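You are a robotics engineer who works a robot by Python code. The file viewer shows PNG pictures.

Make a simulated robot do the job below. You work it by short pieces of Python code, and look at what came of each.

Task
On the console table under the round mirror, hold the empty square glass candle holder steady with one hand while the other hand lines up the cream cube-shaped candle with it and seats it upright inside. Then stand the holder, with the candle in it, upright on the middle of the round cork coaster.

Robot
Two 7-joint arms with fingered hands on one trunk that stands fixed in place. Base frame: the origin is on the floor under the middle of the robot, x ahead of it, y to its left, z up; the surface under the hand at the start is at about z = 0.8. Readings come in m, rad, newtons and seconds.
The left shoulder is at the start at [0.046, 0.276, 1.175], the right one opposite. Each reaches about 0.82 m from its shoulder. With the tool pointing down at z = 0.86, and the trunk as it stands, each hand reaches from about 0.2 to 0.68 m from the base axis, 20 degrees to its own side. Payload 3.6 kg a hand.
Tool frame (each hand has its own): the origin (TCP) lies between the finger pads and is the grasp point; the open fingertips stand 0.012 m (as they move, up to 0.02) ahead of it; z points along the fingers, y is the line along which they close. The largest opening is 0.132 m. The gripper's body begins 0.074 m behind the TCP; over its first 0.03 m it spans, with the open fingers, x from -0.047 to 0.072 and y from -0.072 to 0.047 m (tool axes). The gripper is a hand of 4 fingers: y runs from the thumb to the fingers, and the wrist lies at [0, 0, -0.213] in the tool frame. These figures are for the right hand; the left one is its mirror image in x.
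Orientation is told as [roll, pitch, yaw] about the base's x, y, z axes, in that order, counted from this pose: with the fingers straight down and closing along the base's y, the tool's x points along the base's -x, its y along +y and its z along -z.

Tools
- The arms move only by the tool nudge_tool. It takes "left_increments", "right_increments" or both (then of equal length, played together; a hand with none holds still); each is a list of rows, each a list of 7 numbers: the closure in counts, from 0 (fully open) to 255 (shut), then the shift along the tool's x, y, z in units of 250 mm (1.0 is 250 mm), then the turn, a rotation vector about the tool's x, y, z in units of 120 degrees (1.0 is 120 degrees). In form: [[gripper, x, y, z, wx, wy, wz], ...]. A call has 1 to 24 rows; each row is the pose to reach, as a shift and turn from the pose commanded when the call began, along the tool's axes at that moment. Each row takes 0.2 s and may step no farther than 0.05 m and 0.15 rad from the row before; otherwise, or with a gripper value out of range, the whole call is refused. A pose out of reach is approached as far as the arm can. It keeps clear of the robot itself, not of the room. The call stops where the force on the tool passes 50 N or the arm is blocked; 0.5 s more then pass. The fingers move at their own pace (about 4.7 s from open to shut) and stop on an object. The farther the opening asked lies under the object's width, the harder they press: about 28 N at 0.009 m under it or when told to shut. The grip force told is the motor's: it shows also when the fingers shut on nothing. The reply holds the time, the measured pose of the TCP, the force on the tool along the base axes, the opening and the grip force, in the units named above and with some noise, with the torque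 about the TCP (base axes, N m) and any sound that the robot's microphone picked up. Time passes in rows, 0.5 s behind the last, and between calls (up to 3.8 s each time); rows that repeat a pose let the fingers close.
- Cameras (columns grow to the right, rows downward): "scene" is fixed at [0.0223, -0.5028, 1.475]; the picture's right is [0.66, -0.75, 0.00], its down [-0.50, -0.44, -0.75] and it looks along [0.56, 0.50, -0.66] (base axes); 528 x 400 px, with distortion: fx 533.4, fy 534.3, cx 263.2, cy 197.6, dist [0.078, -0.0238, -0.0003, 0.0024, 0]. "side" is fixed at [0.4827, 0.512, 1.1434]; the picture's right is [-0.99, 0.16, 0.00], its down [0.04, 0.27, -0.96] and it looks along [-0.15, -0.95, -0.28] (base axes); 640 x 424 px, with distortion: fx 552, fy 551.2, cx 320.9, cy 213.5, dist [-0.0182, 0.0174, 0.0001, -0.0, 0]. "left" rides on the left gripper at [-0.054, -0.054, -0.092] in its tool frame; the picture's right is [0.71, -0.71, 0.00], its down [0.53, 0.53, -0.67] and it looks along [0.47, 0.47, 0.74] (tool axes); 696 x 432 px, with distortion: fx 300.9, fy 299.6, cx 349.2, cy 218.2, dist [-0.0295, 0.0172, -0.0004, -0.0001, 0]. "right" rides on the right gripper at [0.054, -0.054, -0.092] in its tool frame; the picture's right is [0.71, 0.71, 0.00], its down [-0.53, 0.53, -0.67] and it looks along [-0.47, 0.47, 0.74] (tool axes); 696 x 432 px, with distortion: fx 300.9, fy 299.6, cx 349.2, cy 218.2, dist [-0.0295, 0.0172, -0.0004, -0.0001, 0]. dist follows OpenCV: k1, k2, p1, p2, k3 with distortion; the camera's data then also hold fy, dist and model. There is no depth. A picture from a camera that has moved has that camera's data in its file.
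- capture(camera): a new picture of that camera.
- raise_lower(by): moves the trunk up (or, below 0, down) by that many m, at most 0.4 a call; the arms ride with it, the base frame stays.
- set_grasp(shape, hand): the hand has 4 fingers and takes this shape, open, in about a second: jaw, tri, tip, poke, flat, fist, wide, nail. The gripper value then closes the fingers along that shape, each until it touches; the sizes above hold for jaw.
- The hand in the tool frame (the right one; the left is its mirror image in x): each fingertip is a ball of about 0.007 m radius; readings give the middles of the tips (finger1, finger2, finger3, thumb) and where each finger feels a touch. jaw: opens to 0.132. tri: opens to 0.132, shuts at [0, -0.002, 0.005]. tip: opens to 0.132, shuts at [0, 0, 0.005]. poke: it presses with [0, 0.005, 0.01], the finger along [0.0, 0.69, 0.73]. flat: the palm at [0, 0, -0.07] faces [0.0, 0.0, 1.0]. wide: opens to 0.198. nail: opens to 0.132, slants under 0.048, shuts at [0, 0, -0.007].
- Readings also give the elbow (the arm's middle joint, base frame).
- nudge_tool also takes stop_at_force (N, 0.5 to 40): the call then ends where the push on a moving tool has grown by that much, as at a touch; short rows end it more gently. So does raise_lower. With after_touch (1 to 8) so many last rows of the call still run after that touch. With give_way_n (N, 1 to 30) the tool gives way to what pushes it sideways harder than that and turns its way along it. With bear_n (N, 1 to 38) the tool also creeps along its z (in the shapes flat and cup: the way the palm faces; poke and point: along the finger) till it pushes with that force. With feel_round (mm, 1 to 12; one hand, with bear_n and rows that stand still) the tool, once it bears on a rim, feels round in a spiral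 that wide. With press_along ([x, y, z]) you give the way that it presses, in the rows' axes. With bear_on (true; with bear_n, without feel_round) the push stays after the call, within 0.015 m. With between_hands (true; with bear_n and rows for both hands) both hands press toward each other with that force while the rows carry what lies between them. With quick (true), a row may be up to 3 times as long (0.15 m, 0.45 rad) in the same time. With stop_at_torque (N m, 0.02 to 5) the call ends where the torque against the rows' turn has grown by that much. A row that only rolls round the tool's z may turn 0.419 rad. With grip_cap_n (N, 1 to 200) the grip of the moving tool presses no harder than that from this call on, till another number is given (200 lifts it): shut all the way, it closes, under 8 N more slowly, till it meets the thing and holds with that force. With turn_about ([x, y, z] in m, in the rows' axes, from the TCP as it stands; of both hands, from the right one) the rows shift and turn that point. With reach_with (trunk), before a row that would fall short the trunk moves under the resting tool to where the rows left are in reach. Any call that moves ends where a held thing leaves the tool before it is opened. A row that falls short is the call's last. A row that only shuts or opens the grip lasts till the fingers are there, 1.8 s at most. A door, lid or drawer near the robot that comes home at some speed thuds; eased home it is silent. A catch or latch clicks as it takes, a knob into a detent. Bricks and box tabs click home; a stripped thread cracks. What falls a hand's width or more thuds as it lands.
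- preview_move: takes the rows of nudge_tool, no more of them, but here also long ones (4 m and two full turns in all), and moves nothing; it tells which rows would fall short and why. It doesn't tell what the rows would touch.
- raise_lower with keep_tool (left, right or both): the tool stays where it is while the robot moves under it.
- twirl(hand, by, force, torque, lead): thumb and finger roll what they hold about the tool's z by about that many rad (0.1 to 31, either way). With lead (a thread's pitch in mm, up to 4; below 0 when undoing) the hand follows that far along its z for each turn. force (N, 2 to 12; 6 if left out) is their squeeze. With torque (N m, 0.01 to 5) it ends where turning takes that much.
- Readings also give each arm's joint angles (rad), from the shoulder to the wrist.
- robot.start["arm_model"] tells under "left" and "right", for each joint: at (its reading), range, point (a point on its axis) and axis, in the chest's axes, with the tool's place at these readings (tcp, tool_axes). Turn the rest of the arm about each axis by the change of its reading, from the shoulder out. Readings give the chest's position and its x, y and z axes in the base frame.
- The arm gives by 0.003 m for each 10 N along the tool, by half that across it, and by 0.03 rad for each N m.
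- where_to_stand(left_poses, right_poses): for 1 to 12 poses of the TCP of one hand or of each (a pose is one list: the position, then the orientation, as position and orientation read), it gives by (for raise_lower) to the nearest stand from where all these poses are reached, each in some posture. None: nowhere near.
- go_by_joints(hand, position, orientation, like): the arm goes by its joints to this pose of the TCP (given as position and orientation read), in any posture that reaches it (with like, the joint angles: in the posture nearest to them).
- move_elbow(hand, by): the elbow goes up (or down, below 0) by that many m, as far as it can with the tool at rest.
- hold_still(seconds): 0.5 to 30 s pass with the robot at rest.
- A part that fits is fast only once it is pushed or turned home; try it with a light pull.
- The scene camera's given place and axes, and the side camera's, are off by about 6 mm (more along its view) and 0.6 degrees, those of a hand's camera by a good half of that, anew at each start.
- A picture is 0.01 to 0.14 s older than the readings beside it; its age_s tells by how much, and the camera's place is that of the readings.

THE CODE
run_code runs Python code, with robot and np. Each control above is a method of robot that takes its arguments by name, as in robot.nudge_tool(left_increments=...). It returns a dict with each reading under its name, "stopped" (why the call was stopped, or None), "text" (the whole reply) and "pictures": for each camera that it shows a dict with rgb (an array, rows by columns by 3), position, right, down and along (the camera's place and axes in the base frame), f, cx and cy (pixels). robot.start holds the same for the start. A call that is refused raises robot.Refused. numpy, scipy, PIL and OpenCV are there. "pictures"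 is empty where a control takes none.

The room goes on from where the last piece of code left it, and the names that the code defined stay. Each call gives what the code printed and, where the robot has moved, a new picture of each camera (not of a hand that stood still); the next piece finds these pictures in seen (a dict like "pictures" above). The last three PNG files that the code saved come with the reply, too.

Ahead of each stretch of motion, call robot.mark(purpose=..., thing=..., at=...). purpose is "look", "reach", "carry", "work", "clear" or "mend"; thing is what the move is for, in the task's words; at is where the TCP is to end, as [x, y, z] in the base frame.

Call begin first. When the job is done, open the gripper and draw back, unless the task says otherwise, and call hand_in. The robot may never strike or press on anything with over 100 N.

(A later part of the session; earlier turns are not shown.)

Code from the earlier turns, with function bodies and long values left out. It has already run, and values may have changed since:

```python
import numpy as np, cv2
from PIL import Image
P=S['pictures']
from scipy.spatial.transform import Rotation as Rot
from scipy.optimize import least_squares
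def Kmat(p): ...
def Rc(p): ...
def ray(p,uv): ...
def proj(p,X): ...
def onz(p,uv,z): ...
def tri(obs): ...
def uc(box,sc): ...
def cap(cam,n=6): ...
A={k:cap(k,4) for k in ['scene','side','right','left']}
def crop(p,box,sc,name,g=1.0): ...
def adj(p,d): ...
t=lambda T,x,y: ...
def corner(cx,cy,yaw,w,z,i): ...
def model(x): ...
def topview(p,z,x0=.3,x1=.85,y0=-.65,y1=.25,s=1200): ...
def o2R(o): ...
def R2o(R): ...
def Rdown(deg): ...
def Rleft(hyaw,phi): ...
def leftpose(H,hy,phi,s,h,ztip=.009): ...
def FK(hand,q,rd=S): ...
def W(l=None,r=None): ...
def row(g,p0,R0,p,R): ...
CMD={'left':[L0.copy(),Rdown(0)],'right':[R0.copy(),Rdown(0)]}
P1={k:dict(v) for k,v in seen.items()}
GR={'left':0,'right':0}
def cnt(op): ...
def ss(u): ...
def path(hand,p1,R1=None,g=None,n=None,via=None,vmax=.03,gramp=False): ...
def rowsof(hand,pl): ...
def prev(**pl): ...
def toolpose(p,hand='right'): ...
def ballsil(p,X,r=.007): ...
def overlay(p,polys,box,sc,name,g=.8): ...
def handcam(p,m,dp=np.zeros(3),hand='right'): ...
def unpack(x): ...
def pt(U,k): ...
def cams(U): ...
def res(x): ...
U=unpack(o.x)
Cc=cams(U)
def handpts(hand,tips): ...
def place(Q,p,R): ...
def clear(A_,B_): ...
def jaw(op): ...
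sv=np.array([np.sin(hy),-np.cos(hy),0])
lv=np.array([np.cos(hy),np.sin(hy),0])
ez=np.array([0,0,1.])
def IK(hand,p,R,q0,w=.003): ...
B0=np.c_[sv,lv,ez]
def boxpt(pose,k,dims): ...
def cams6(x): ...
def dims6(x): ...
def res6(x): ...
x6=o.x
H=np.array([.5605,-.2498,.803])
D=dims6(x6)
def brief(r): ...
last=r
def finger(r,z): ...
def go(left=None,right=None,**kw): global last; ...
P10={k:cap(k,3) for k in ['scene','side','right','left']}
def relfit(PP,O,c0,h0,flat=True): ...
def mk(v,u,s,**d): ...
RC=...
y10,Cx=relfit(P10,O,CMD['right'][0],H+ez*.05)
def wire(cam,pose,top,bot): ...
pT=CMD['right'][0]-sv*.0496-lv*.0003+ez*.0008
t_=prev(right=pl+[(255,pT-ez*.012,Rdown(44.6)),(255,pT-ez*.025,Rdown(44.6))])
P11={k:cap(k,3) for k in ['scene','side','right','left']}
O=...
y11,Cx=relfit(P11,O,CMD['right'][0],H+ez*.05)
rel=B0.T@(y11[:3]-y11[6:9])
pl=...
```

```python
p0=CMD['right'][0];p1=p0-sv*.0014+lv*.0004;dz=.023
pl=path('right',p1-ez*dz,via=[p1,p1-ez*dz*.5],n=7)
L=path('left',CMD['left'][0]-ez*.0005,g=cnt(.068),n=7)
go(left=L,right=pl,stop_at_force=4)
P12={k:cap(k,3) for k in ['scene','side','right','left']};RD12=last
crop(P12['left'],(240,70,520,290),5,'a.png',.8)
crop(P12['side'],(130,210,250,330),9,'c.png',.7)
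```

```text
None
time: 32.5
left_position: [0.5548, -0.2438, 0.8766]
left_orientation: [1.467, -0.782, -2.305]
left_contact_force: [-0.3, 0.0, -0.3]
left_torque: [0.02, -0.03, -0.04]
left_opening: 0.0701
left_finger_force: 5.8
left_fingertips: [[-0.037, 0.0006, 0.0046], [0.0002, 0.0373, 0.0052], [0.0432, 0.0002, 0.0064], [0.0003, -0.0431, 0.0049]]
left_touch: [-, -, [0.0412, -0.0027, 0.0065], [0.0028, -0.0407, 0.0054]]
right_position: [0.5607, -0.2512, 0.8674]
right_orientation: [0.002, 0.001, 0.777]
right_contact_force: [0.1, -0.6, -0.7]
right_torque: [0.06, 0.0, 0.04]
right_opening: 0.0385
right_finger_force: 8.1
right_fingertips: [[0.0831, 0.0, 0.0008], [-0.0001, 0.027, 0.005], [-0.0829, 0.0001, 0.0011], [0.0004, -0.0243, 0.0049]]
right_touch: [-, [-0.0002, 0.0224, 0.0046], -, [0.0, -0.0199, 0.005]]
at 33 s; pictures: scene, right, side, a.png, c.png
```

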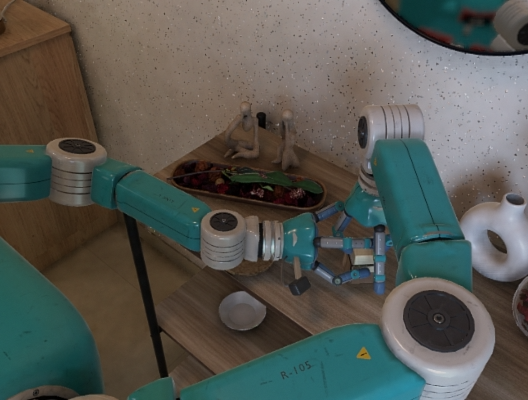

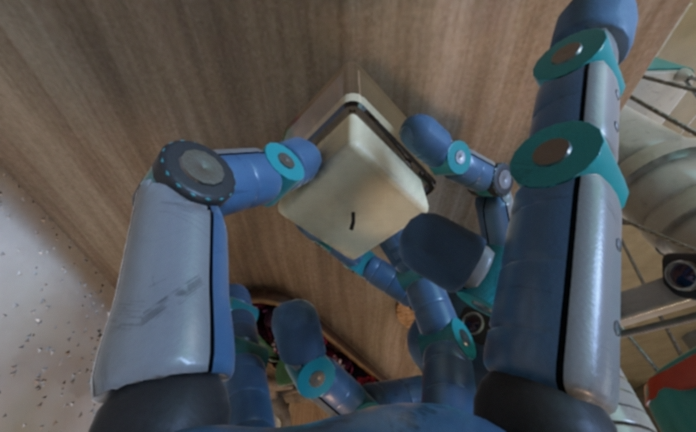

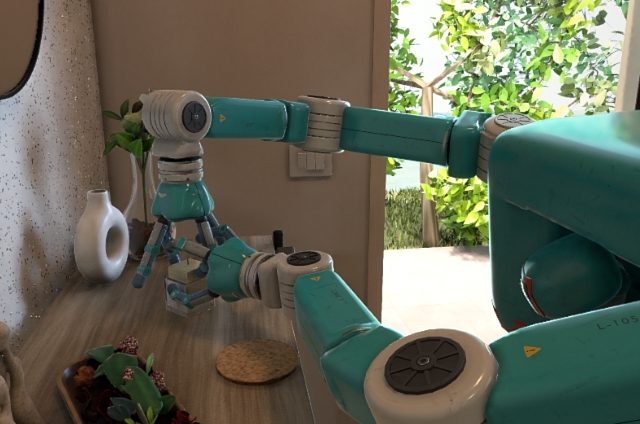

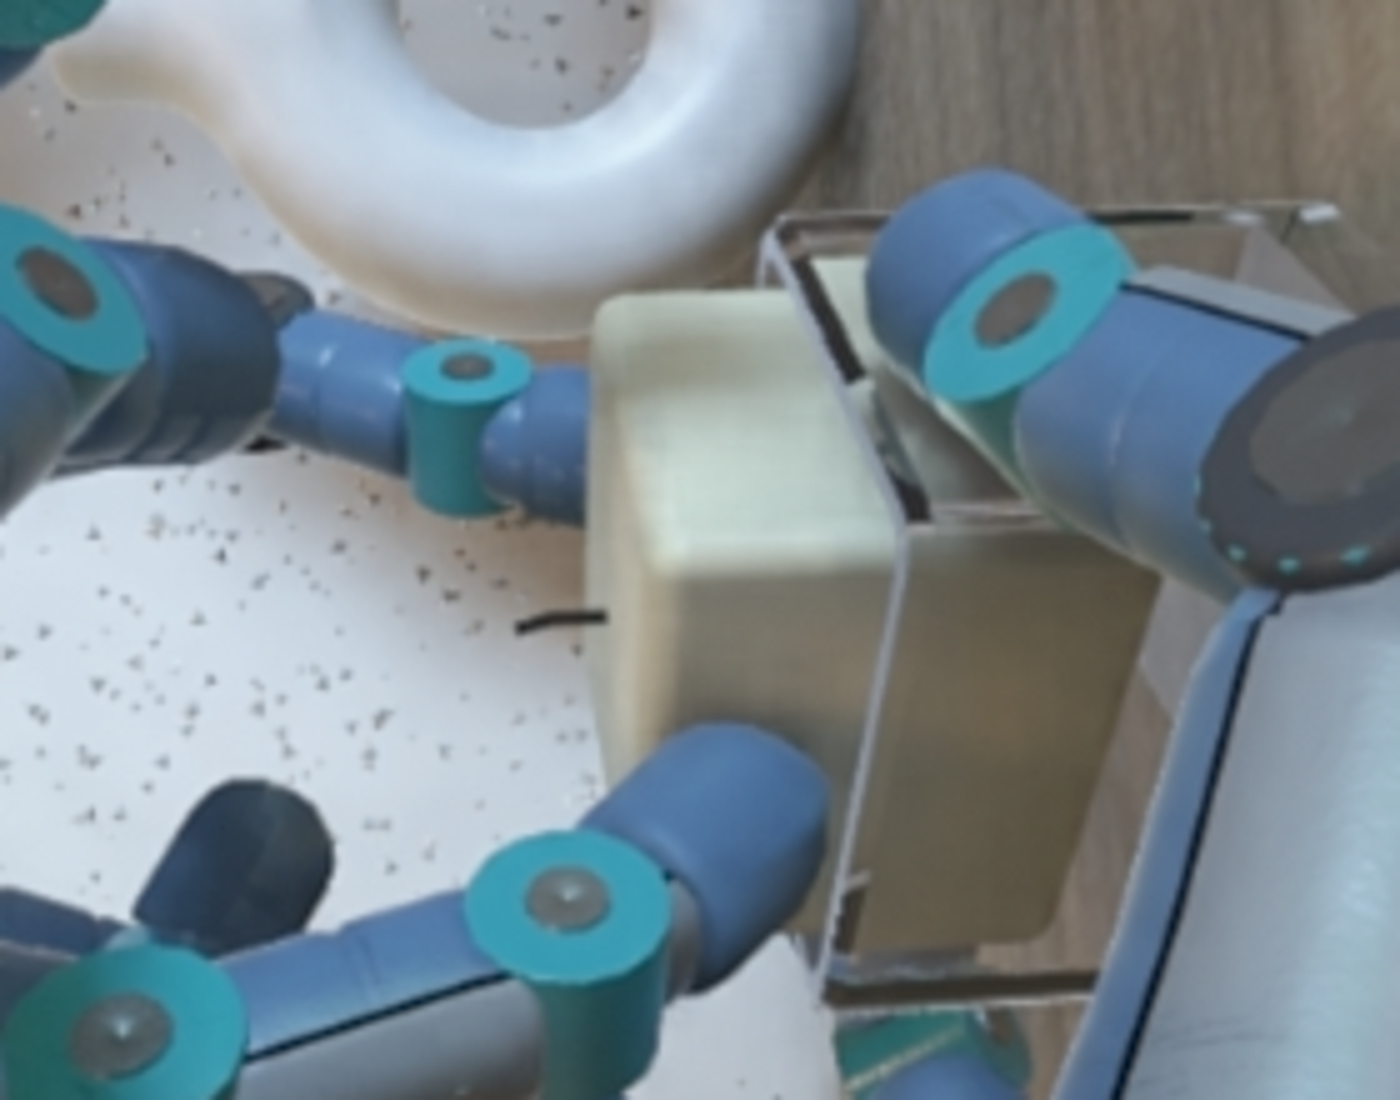

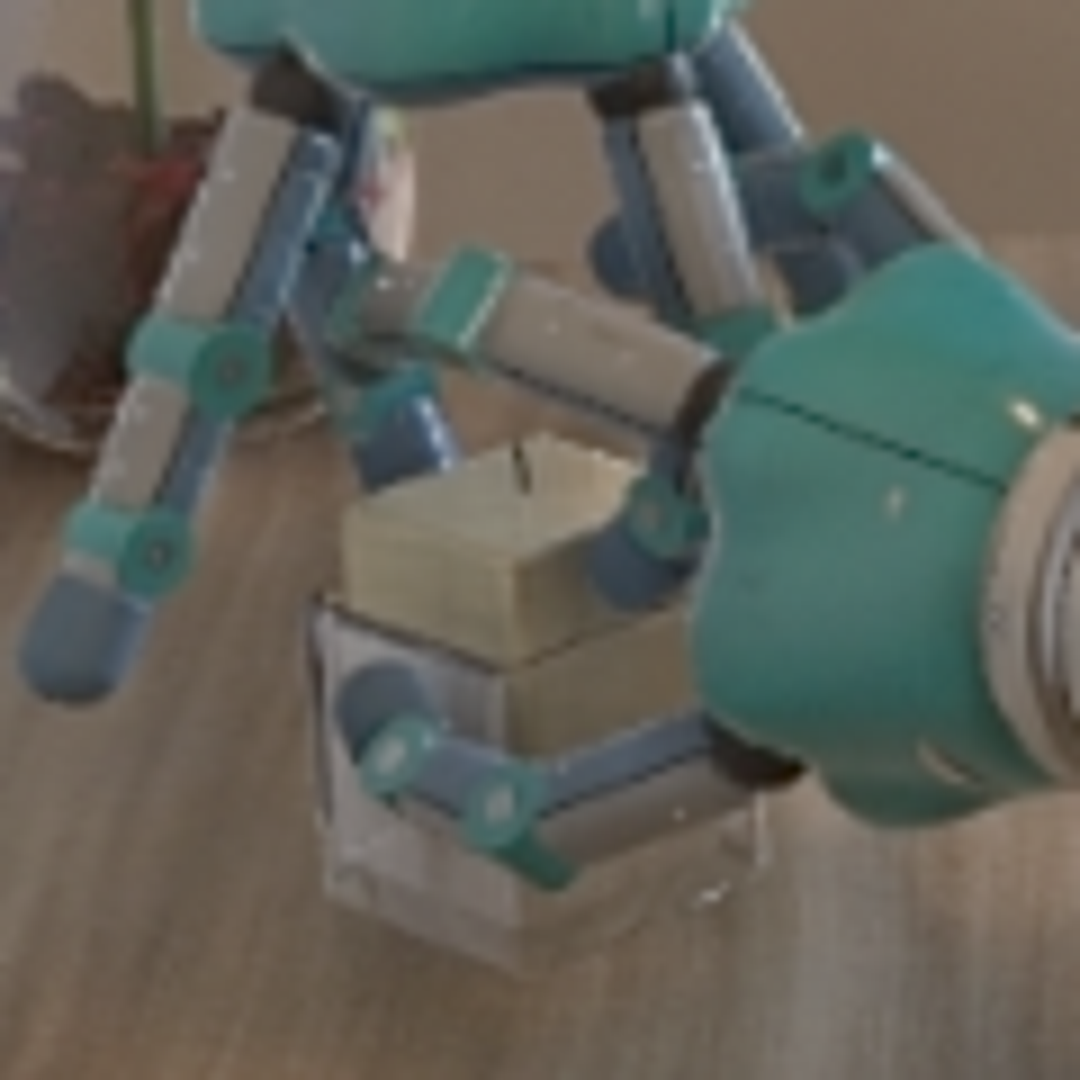

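```python
pR,RRc=CMD['right'];pR=pR-ez*.0012
go(right=[(255,pR,RRc)]+[(cnt(.047),pR,RRc)]*3)
P13={k:cap(k,3) for k in ['scene','side','right','left']};RD13=last
crop(P13['left'],(240,70,520,290),5,'a.png',.8)
crop(P13['side'],(130,210,250,330),9,'c.png',.7)
```

```text
None
time: 34.5
left_position: [0.5549, -0.2437, 0.8767]
left_orientation: [1.467, -0.782, -2.305]
left_contact_force: [0.3, -0.6, 1.0]
left_mean force: [0.0, 0.09, 0.28]
left_torque: [0.01, 0.01, 0.0]
left_opening: 0.0705
left_finger_force: 4.6
left_fingertips: [[-0.037, 0.0006, 0.0046], [0.0004, 0.038, 0.005], [0.0439, 0.0005, 0.005], [0.0003, -0.0431, 0.0049]]
left_touch: [-, -, [0.0412, -0.0031, 0.006], [0.0032, -0.0412, 0.0043]]
right_position: [0.5607, -0.2502, 0.8674]
right_orientation: [0.002, 0.001, 0.777]
right_contact_force: [-0.1, 0.0, -0.2]
right_mean force: [-0.01, 0.14, 0.25]
right_torque: [-0.05, 0.02, 0.01]
right_opening: 0.0474
right_finger_force: 0.1
right_fingertips: [[0.0969, -0.0005, -0.0097], [0.0003, 0.03, 0.0055], [-0.0957, 0.0007, -0.009], [-0.0007, -0.0301, 0.0047]]
at 34 s; pictures: scene, right, side, a.png, c.png
```

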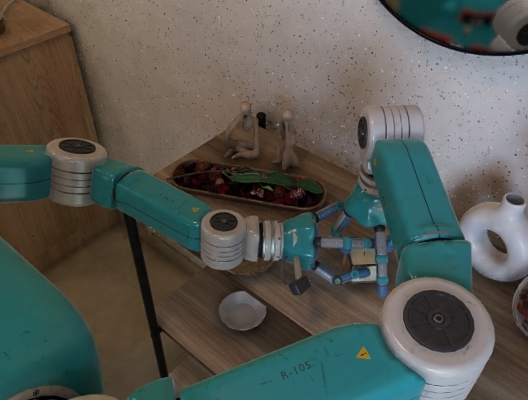

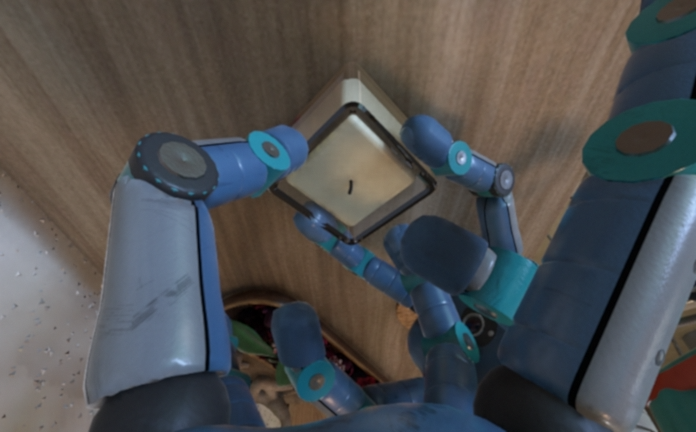

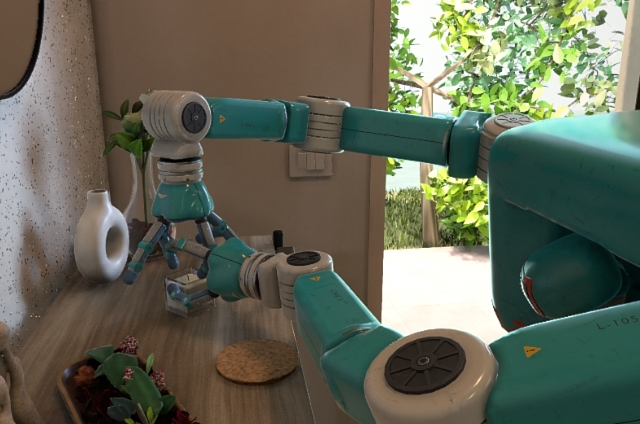

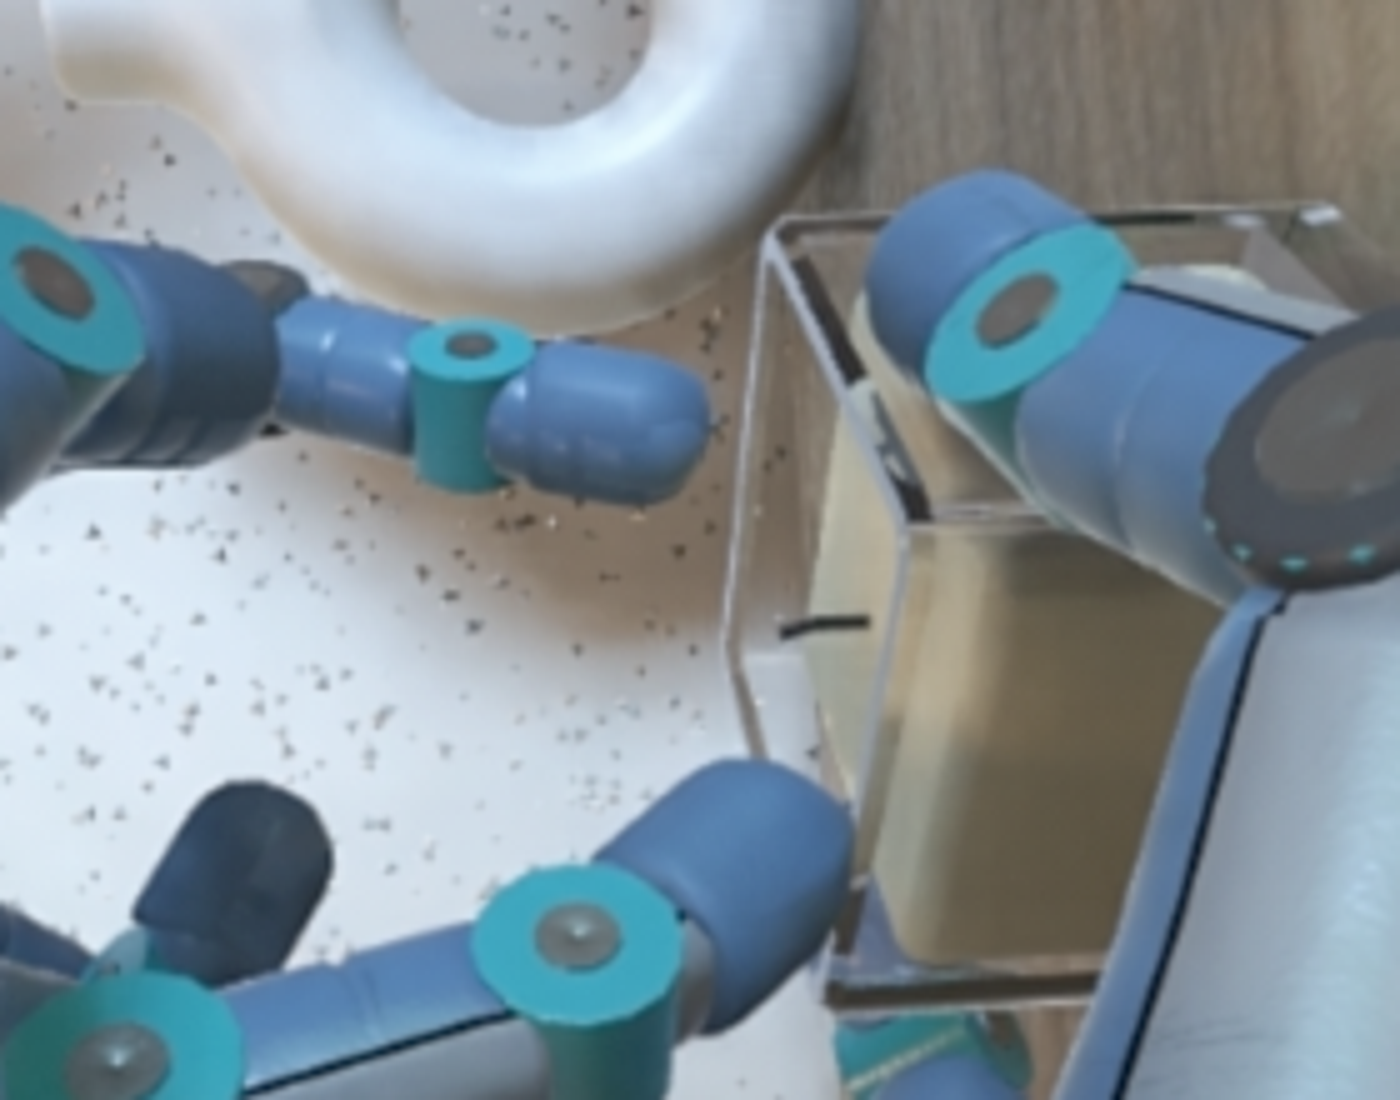

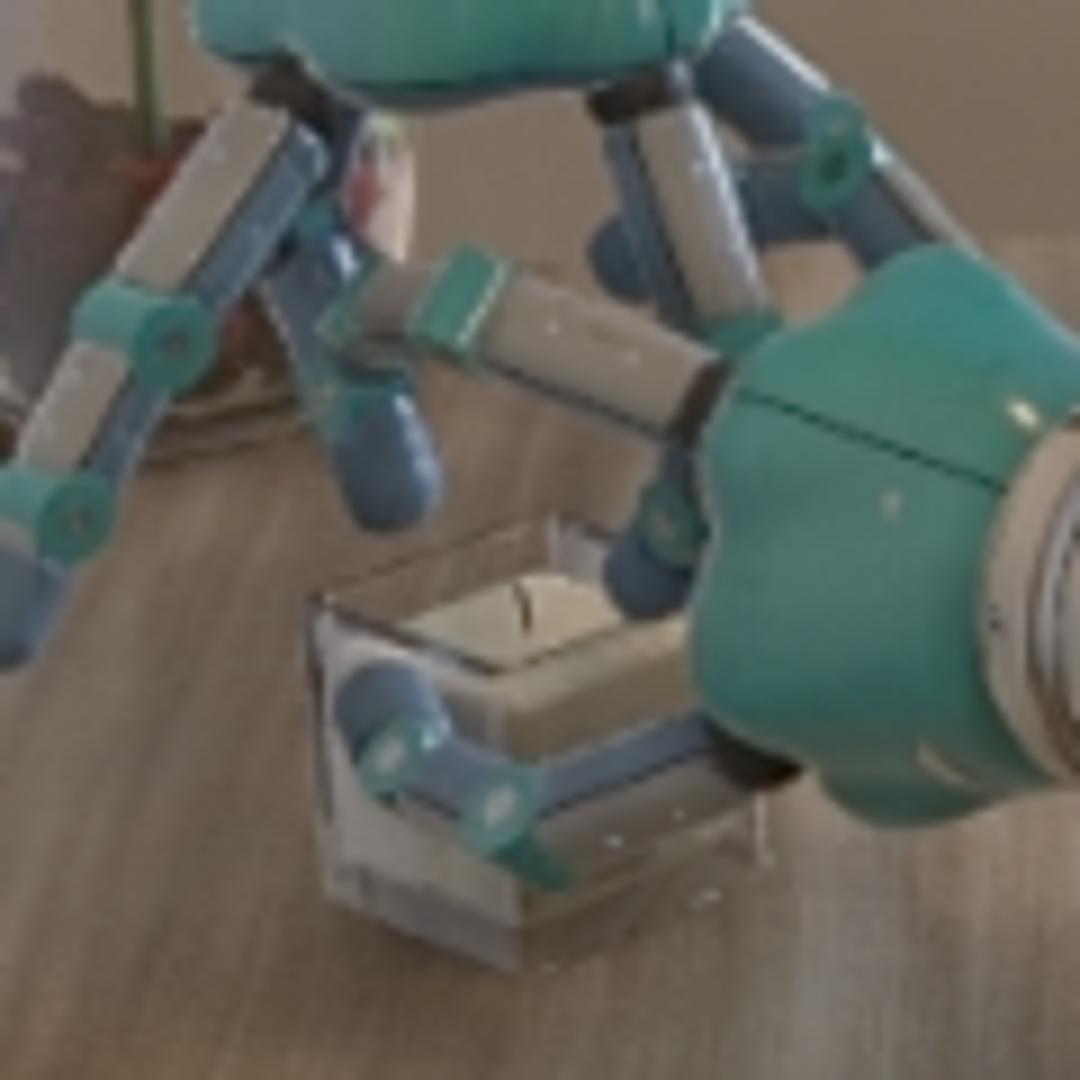

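```python
def coaster_edge(cam,z=.808):
    s=4000;x0_,y0_=.40,-.15;n=560
    X,Y=np.meshgrid(x0_+np.arange(n)/s,y0_+np.arange(n)/s,indexing='ij')
    uv=proj(cam,np.c_[X.ravel(),Y.ravel(),np.full(X.size,z)]).astype(np.float32).reshape(n,n,2)
    im=cv2.remap(cam['rgb'],uv[...,0],uv[...,1],cv2.INTER_CUBIC)
    f=cv2.GaussianBlur(im.astype(np.float32),(0,0),2);sat=(f[...,0]-f[...,2])/(f[...,0]+f[...,2]+20)
    th=(np.median(sat[220:340,220:340])+np.median(sat[200:360,5:45]))/2
    cs,_=cv2.findContours((sat>th).astype(np.uint8),cv2.RETR_EXTERNAL,cv2.CHAIN_APPROX_NONE);c_=max(cs,key=cv2.contourArea)[:,0,::-1]/s+[x0_,y0_]
    o=least_squares(lambda y:np.linalg.norm(c_-y[:2],axis=1)-y[2],[.467,-.08,.05],loss='soft_l1',f_scale=.0005)
    im=(255*(im/255.)**.7).astype(np.uint8);cv2.circle(im,(int((o.x[1]-y0_)*s),int((o.x[0]-x0_)*s)),int(o.x[2]*s),(0,255,0),1)
    return o.x,im
ims=[]
for k,cam in [('scene',Cc['scene']|{'rgb':A['scene']['rgb']}),('side',Cc['side']|{'rgb':A['side']['rgb']}),('r0',Cc['r0']),('r2',Cc['r2'])]:
    c_,im=coaster_edge(cam);print(k,c_);ims.append(im)
Image.fromarray(np.vstack([np.hstack(ims[:2]),np.hstack(ims[2:])])).save('a.png')
CO=np.array([.465,-.081,0])
for dy in [0,15]:
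    Rz=Rot.from_euler('z',dy,degrees=True).as_matrix()
    for back,up in [(0,0),(.06,.01),(.09,.06)]:
        p=CO-Rz@sv*(.0075+back)+ez*(CMD['left'][0][2]+.005+up);q,e=IK('left',p,Rz@CMD['left'][1],np.array(last['left_joint angles']));J=FK('left',q,last)[2]
        print(dy,back,q,round(e,4),J[3],J[5],prev(left=[(GR['left'],p,Rz@CMD['left'][1])]).split('\n')[0])
```

```text
scene [ 0.4688 -0.0802  0.0502]
side [ 0.4692 -0.0774  0.052 ]
r0 [ 0.4692 -0.0819  0.0502]
r2 [ 0.4692 -0.0822  0.0505]
0 0 [ 1.1625  0.5642 -1.2816  2.1314 -0.2849 -0.9511  2.2156] 0.0 [0.3366 0.3658 0.8851] [0.3126 0.0775 0.8943] every row is in reach
0 0.06 [ 1.11    0.6886 -1.2876  2.3605 -0.2975 -1.0456  2.1942] 0.0001 [0.3215 0.4055 0.8866] [0.2713 0.1209 0.9043] every row is in reach
0 0.09 [ 0.9612  0.651  -0.9937  2.5133 -0.0566 -1.1255  1.8753] 0.0008 [0.3004 0.4086 0.8517] [0.2512 0.1423 0.954 ] every row is in reach
15 0 [ 1.124   0.3766 -1.272   2.11   -0.3671 -1.3321  2.15  ] 0.0001 [0.3327 0.314  0.8552] [0.2768 0.0326 0.8943] every row is in reach
15 0.06 [ 1.0701  0.4128 -1.3022  2.331  -0.4116 -1.4916  2.0872] 0.0001 [0.323  0.3296 0.8434] [0.2256 0.0639 0.9043] every row is in reach
15 0.09 [ 1.169   0.4054 -1.2356  2.4864 -0.2929 -1.677   2.0366] 0.0001 [0.3407 0.3186 0.8713] [0.2    0.0795 0.9543] every row is in reach
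at 34 s; pictures: scene, side, a.png
```

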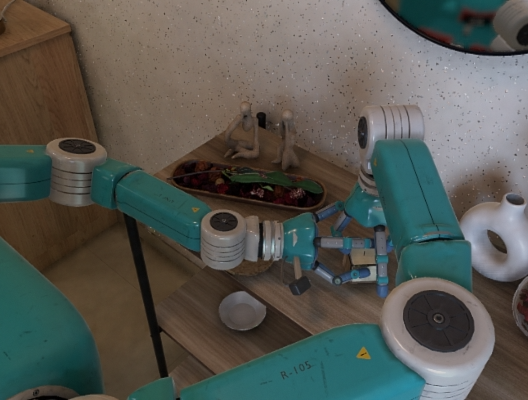

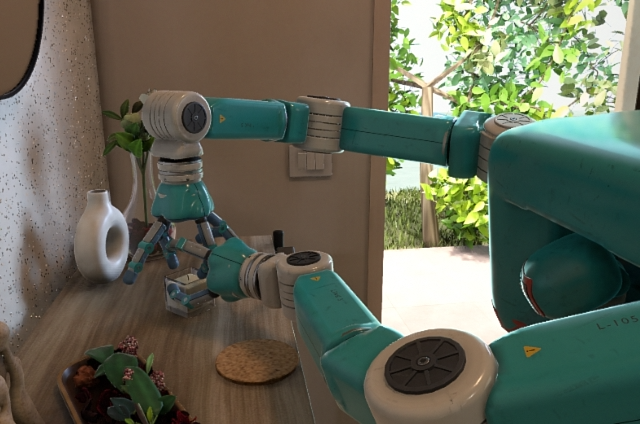

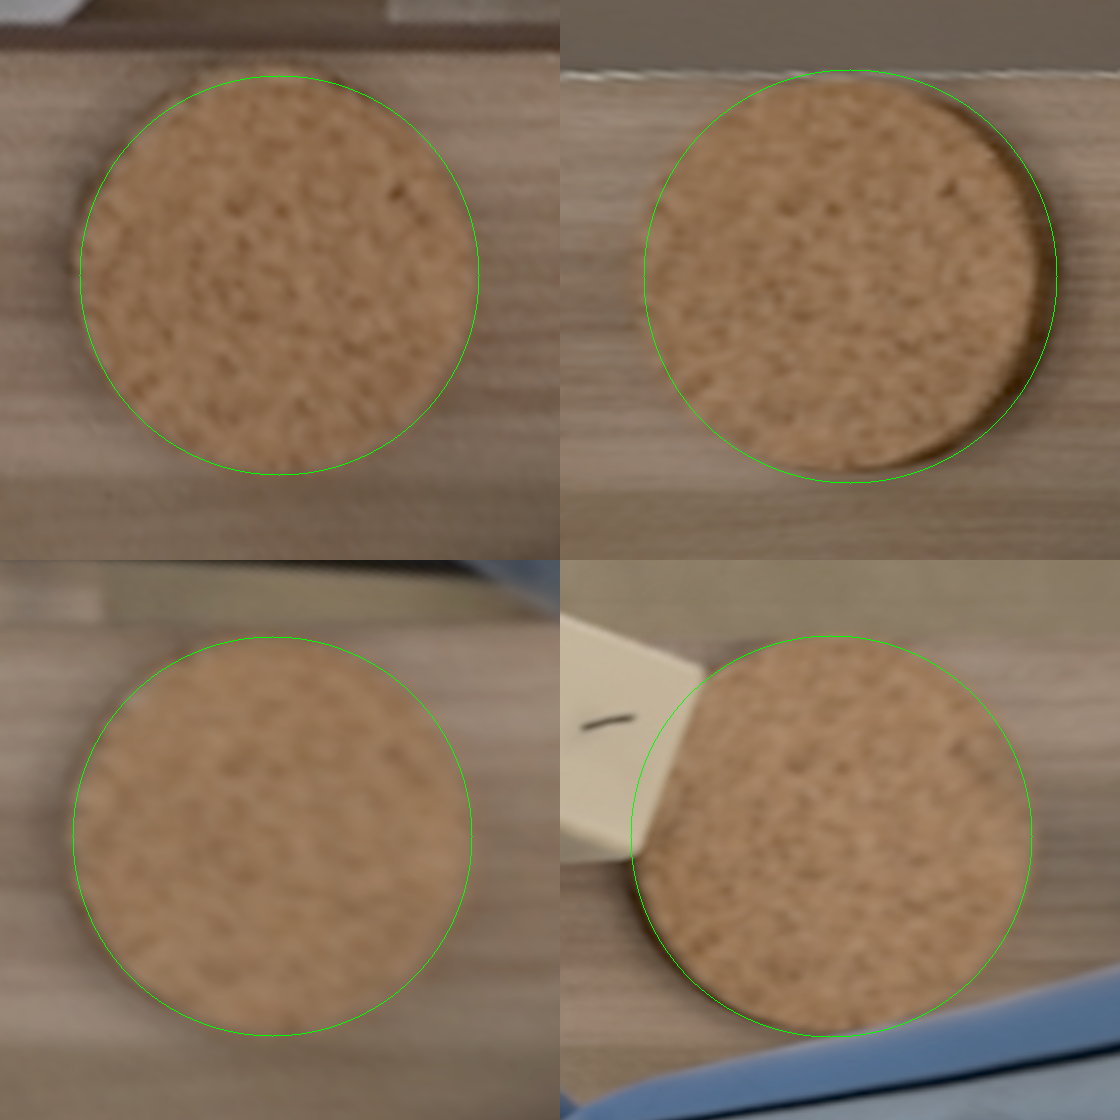

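```python
lc0=handcam(P['left'],x6[:6],hand='left');lc1=handcam(P1['left'],x6[:6],hand='left')
print('post',tri([(Cc['scene'],(126,200)),(lc0,(287,130)),(lc1,(260,209))]))
print('cabinet foot',onz(Cc['scene'],(119,222),0),onz(Cc['scene'],(45,268),0))
p0=CMD['right'][0];pE=np.array([.50,-.37,.985])
robot.mark(purpose="clear",thing="cream cube-shaped candle",at=list(map(float,pE)))
pl=path('right',pE,via=[p0+ez*.08+sv*.012,p0+ez*.11+sv*.03,p0+ez*.125+sv*.03],g=cnt(.047),n=14)
pl=[(g if i<6 else 0,p,R) for i,(g,p,R) in enumerate(pl)]
Lq=place(handpts('left',last['left_fingertips']),np.array(last['left_position']),CMD['left'][1])
for i,(g,p,R) in enumerate(pl):
    rr=.03+max(0,i-5)*.003;QR=handpts('right',[[.097,0,-.01],[0,rr,.005],[-.097,0,-.01],[0,-rr,.005]]);print(p,clear(Lq,place(QR,p,R)))
L=[(GR['left'] if i<6 else cnt(.064),*CMD['left']) for i in range(14)]
print(prev(left=L,right=pl))
```

```text
post (array([0.4084, 0.1576, 0.8209]), [array([0.2, 0.1]), array([-0.3,  0.2]), array([0.3, 0.2])])
cabinet foot [ 0.7887  0.903  -0.    ] [0.4725 0.9104 0.    ]
[ 0.5621 -0.2506  0.8692] (np.float64(0.0163), 29, 38)
[ 0.5636 -0.2521  0.8814] (np.float64(0.0197), 3, 23)
[ 0.5658 -0.2544  0.8984] (np.float64(0.0197), 17, 35)
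[ 0.5686 -0.2576  0.9173] (np.float64(0.0165), 15, 35)
[ 0.5714 -0.2616  0.9356] (np.float64(0.0222), 14, 35)
[ 0.5732 -0.2666  0.9517] (np.float64(0.0316), 11, 35)
[ 0.5728 -0.2733  0.9646] (np.float64(0.0396), 11, 35)
[ 0.5689 -0.2826  0.9742] (np.float64(0.045), 10, 35)
[ 0.5606 -0.2955  0.9805] (np.float64(0.0486), 10, 35)
[ 0.548  -0.312   0.9841] (np.float64(0.0542), 9, 35)
[ 0.5325 -0.3311  0.9856] (np.float64(0.0648), 8, 35)
[ 0.5168 -0.35    0.9857] (np.float64(0.0793), 7, 35)
[ 0.5047 -0.3644  0.9852] (np.float64(0.0869), 14, 53)
[ 0.5   -0.37   0.985] (np.float64(0.0867), 13, 53)
every row is in reach
left fingertips at the last pose, as now bent (base frame): [[0.541, -0.267, 0.9], [0.58, -0.23, 0.901], [0.58, -0.224, 0.843], [0.535, -0.267, 0.843]]
right fingertips at the last pose, as now bent (base frame): [[0.431, -0.437, 0.996], [0.478, -0.348, 0.982], [0.567, -0.302, 0.996], [0.52, -0.391, 0.982]]
at 34 s; pictures: scene, side
```

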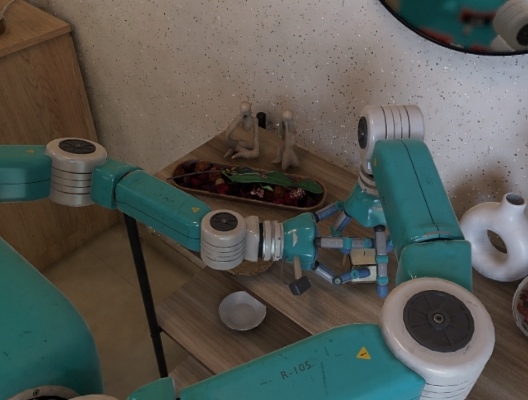

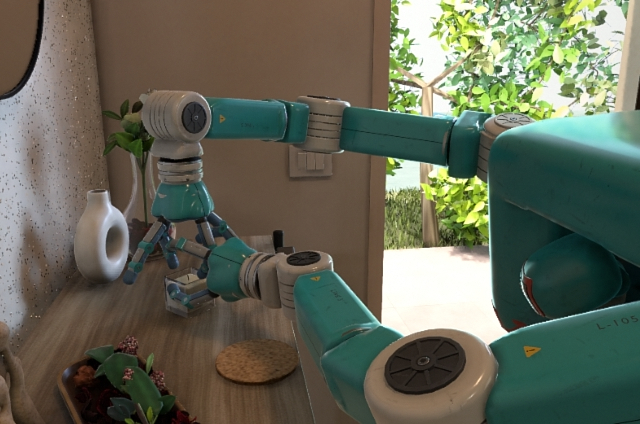

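```python
pL,RLc=CMD['left']
L=[(GR['left'] if i<3 else cnt(.064),pL+ez*.008*ss(np.clip((i-9)/4,0,1)),RLc) for i in range(14)]
go(left=L,right=pl,grip_cap_n=10);print(last['left_elbow'])
P14={k:cap(k,3) for k in ['scene','side','right','left']};RD14=last
crop(P14['left'],(240,70,520,290),5,'a.png',.8)
crop(P14['side'],(130,210,250,330),9,'c.png',.7)
```

```text
None
time: 37.8
left_position: [0.5551, -0.244, 0.8841]
left_orientation: [1.466, -0.782, -2.303]
left_contact_force: [0.9, -0.3, -1.9]
left_torque: [-0.01, 0.0, -0.02]
left_opening: 0.0638
left_finger_force: 4.3
left_fingertips: [[-0.0249, 0.0, 0.0027], [0.0002, 0.0257, 0.003], [0.0439, 0.0005, 0.005], [-0.0002, -0.0428, 0.0047]]
left_touch: [-, -, [0.0411, -0.003, 0.0047], [0.003, -0.0399, 0.0049]]
right_position: [0.4984, -0.369, 0.987]
right_orientation: [0.002, 0.0, 0.779]
right_contact_force: [-0.1, 0.7, -0.5]
right_torque: [-0.01, -0.02, 0.02]
right_opening: 0.1305
right_finger_force: 0.0
right_fingertips: [[0.0964, 0.0004, -0.0098], [0.0003, 0.0727, 0.0053], [-0.096, -0.0003, -0.0102], [0.0001, -0.0732, 0.005]]
[0.3477, 0.1938, 0.9141]
at 38 s; pictures: scene, right, left, side, a.png, c.png
```

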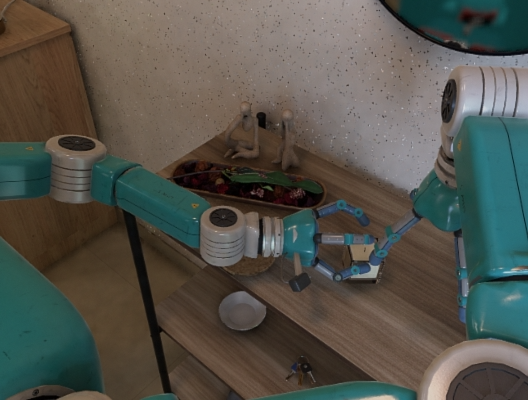

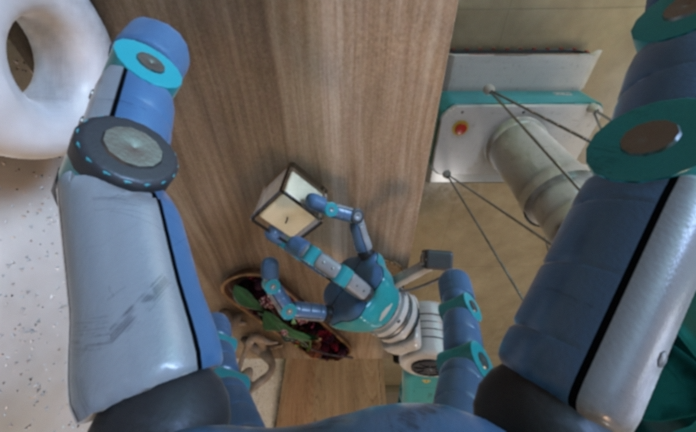

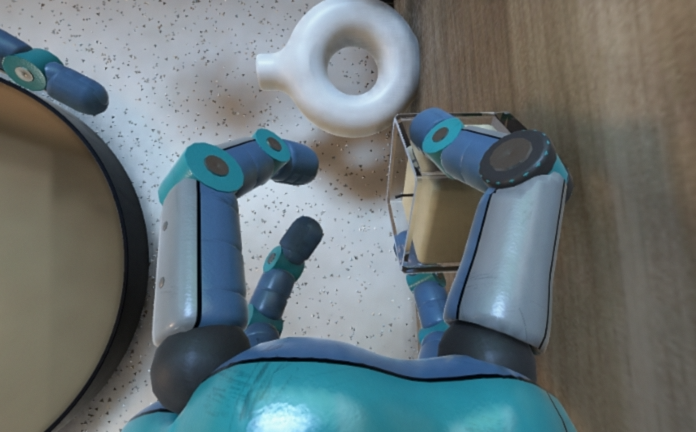

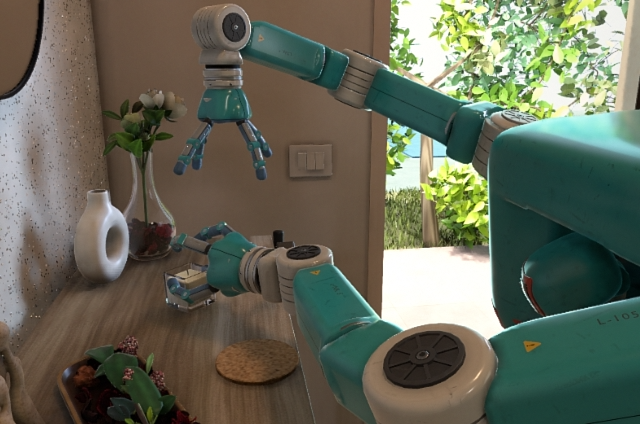

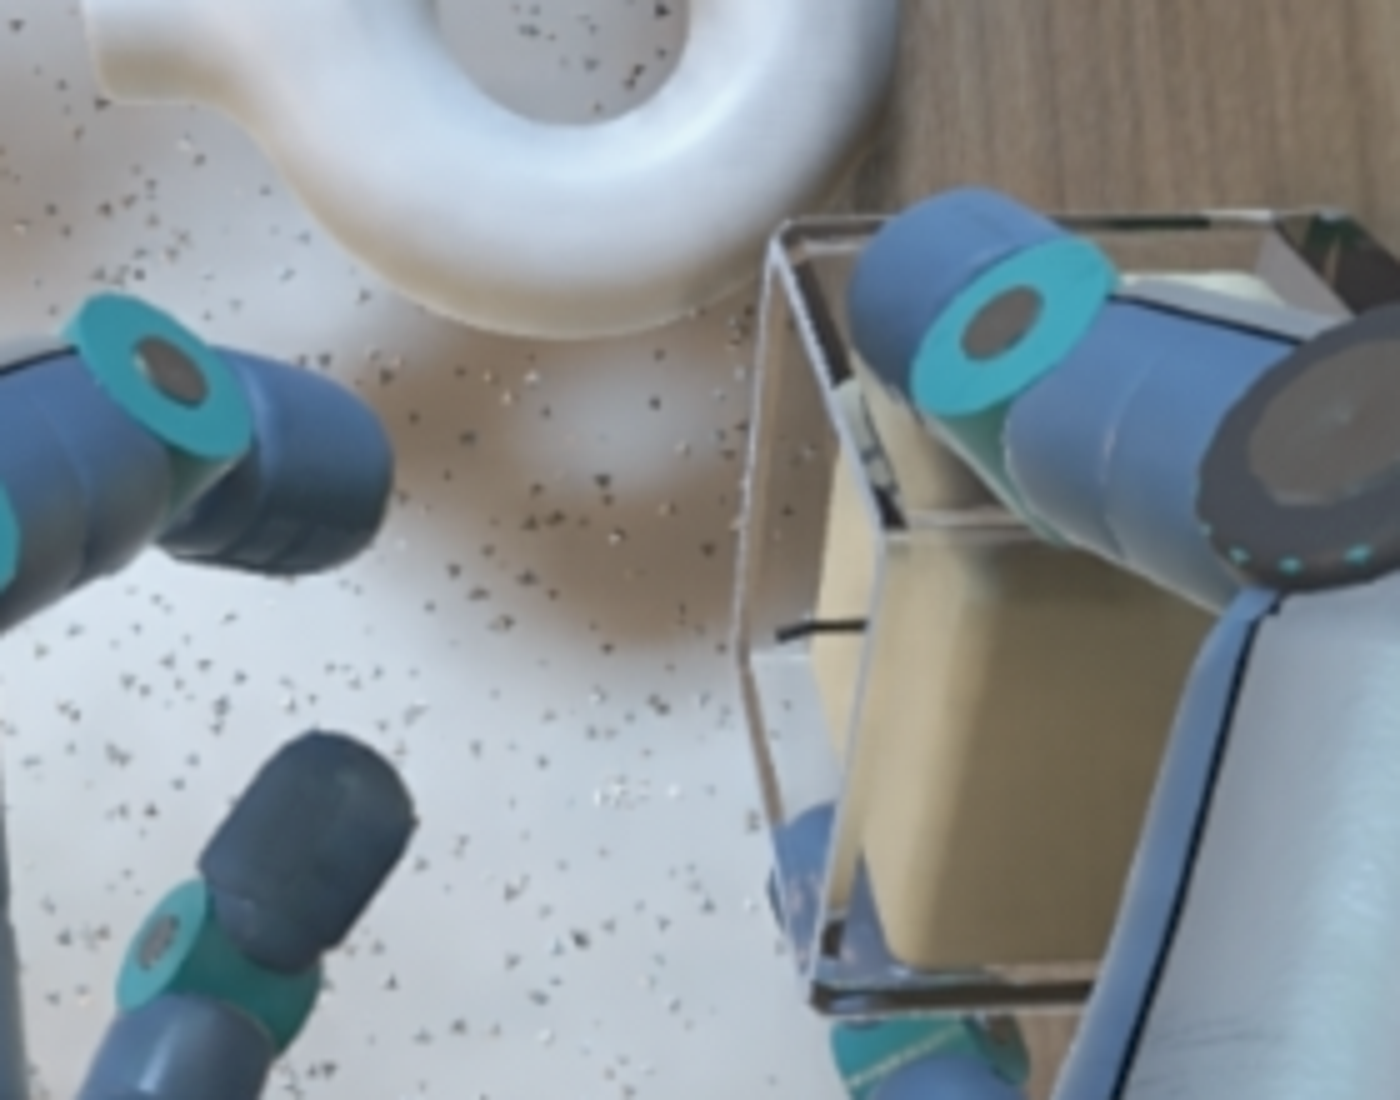

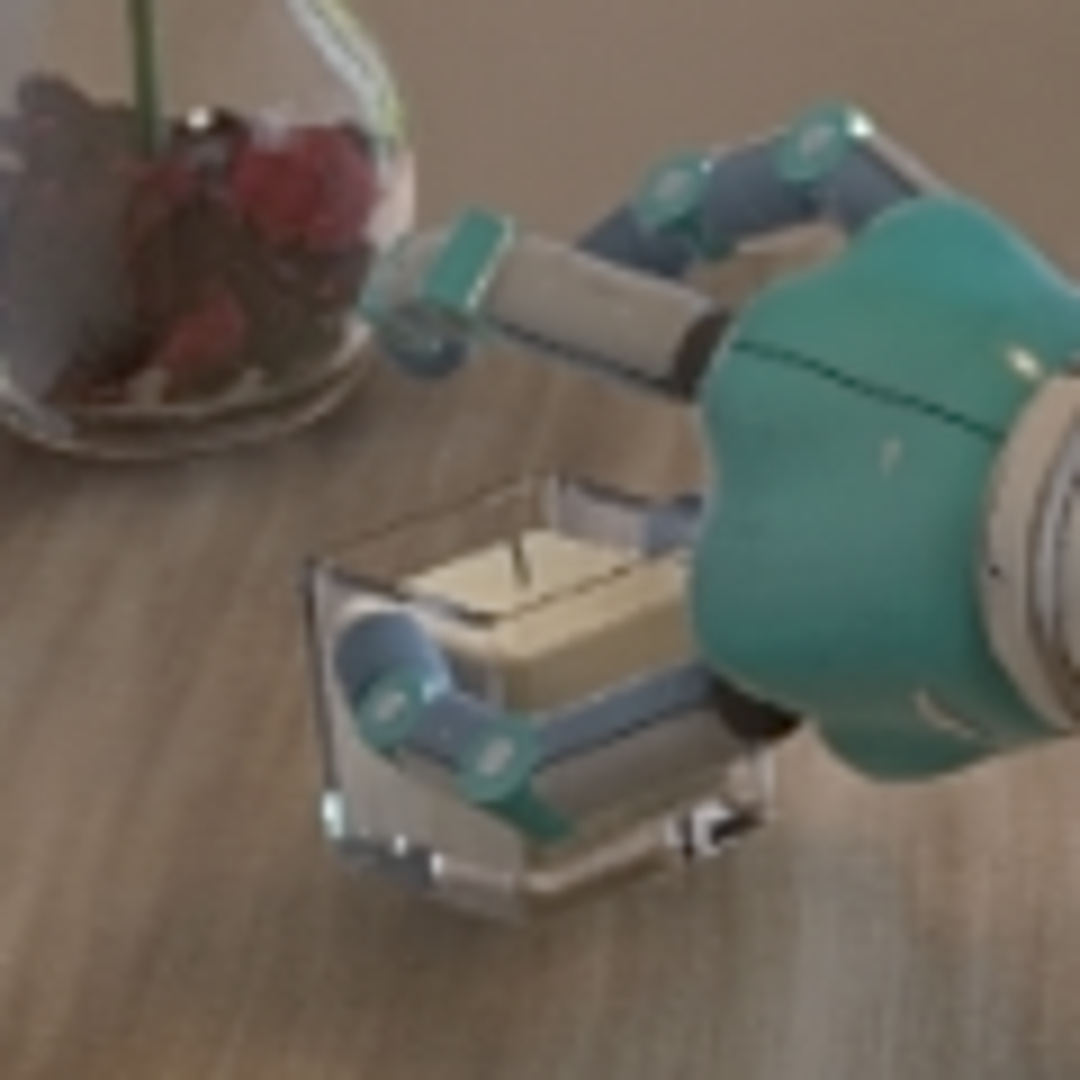

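```python
p0=CMD['left'][0];p1=p0+[-.0908,.1695,.003]
robot.mark(purpose="carry",thing="holder with the candle in it, to the round cork coaster",at=list(map(float,p1-ez*.007)))
pl=path('left',p1,via=[p0+(p1-p0)*.1+ez*.025,p1-(p1-p0)*.1+ez*.025],n=14)
t_=prev(left=pl)
if 'short' not in t_: go(left=pl)
else: print(t_)
print(last['left_elbow'],last['left_joint angles'])
P15={k:cap(k,3) for k in ['scene','side','right','left']};RD15=last
crop(P15['left'],(320,40,600,290),5,'a.png',.8)
crop(P15['scene'],(195,190,295,285),10,'b.png',.8)
crop(P15['side'],(200,280,320,395),9,'c.png',.7)
```

```text
None
time: 41.0
left_position: [0.4651, -0.0751, 0.8864]
left_orientation: [1.476, -0.785, -2.308]
left_contact_force: [0.3, 0.0, -1.5]
left_torque: [0.0, 0.03, 0.0]
left_opening: 0.0673
left_finger_force: 10.5
left_fingertips: [[-0.032, -0.0004, 0.0038], [-0.0004, 0.0323, 0.004], [0.0439, 0.0005, 0.005], [-0.0004, -0.0434, 0.0049]]
left_touch: [-, -, [0.0405, -0.003, 0.0049], [0.0029, -0.0401, 0.0051]]
right_position: [0.4986, -0.3689, 0.9869]
right_orientation: [0.002, 0.0, 0.777]
right_contact_force: [-0.1, 0.0, 0.3]
right_torque: [-0.01, 0.01, 0.01]
right_opening: 0.1305
right_finger_force: 0.0
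right_fingertips: [[0.0964, 0.0004, -0.0098], [0.0003, 0.0727, 0.0053], [-0.096, -0.0003, -0.0102], [0.0001, -0.0732, 0.005]]
[0.3417, 0.3654, 0.8953] [1.197, 0.579, -1.286, 2.135, -0.267, -0.953, 2.238]
at 41 s; pictures: scene, left, side, a.png, b.png, c.png
```

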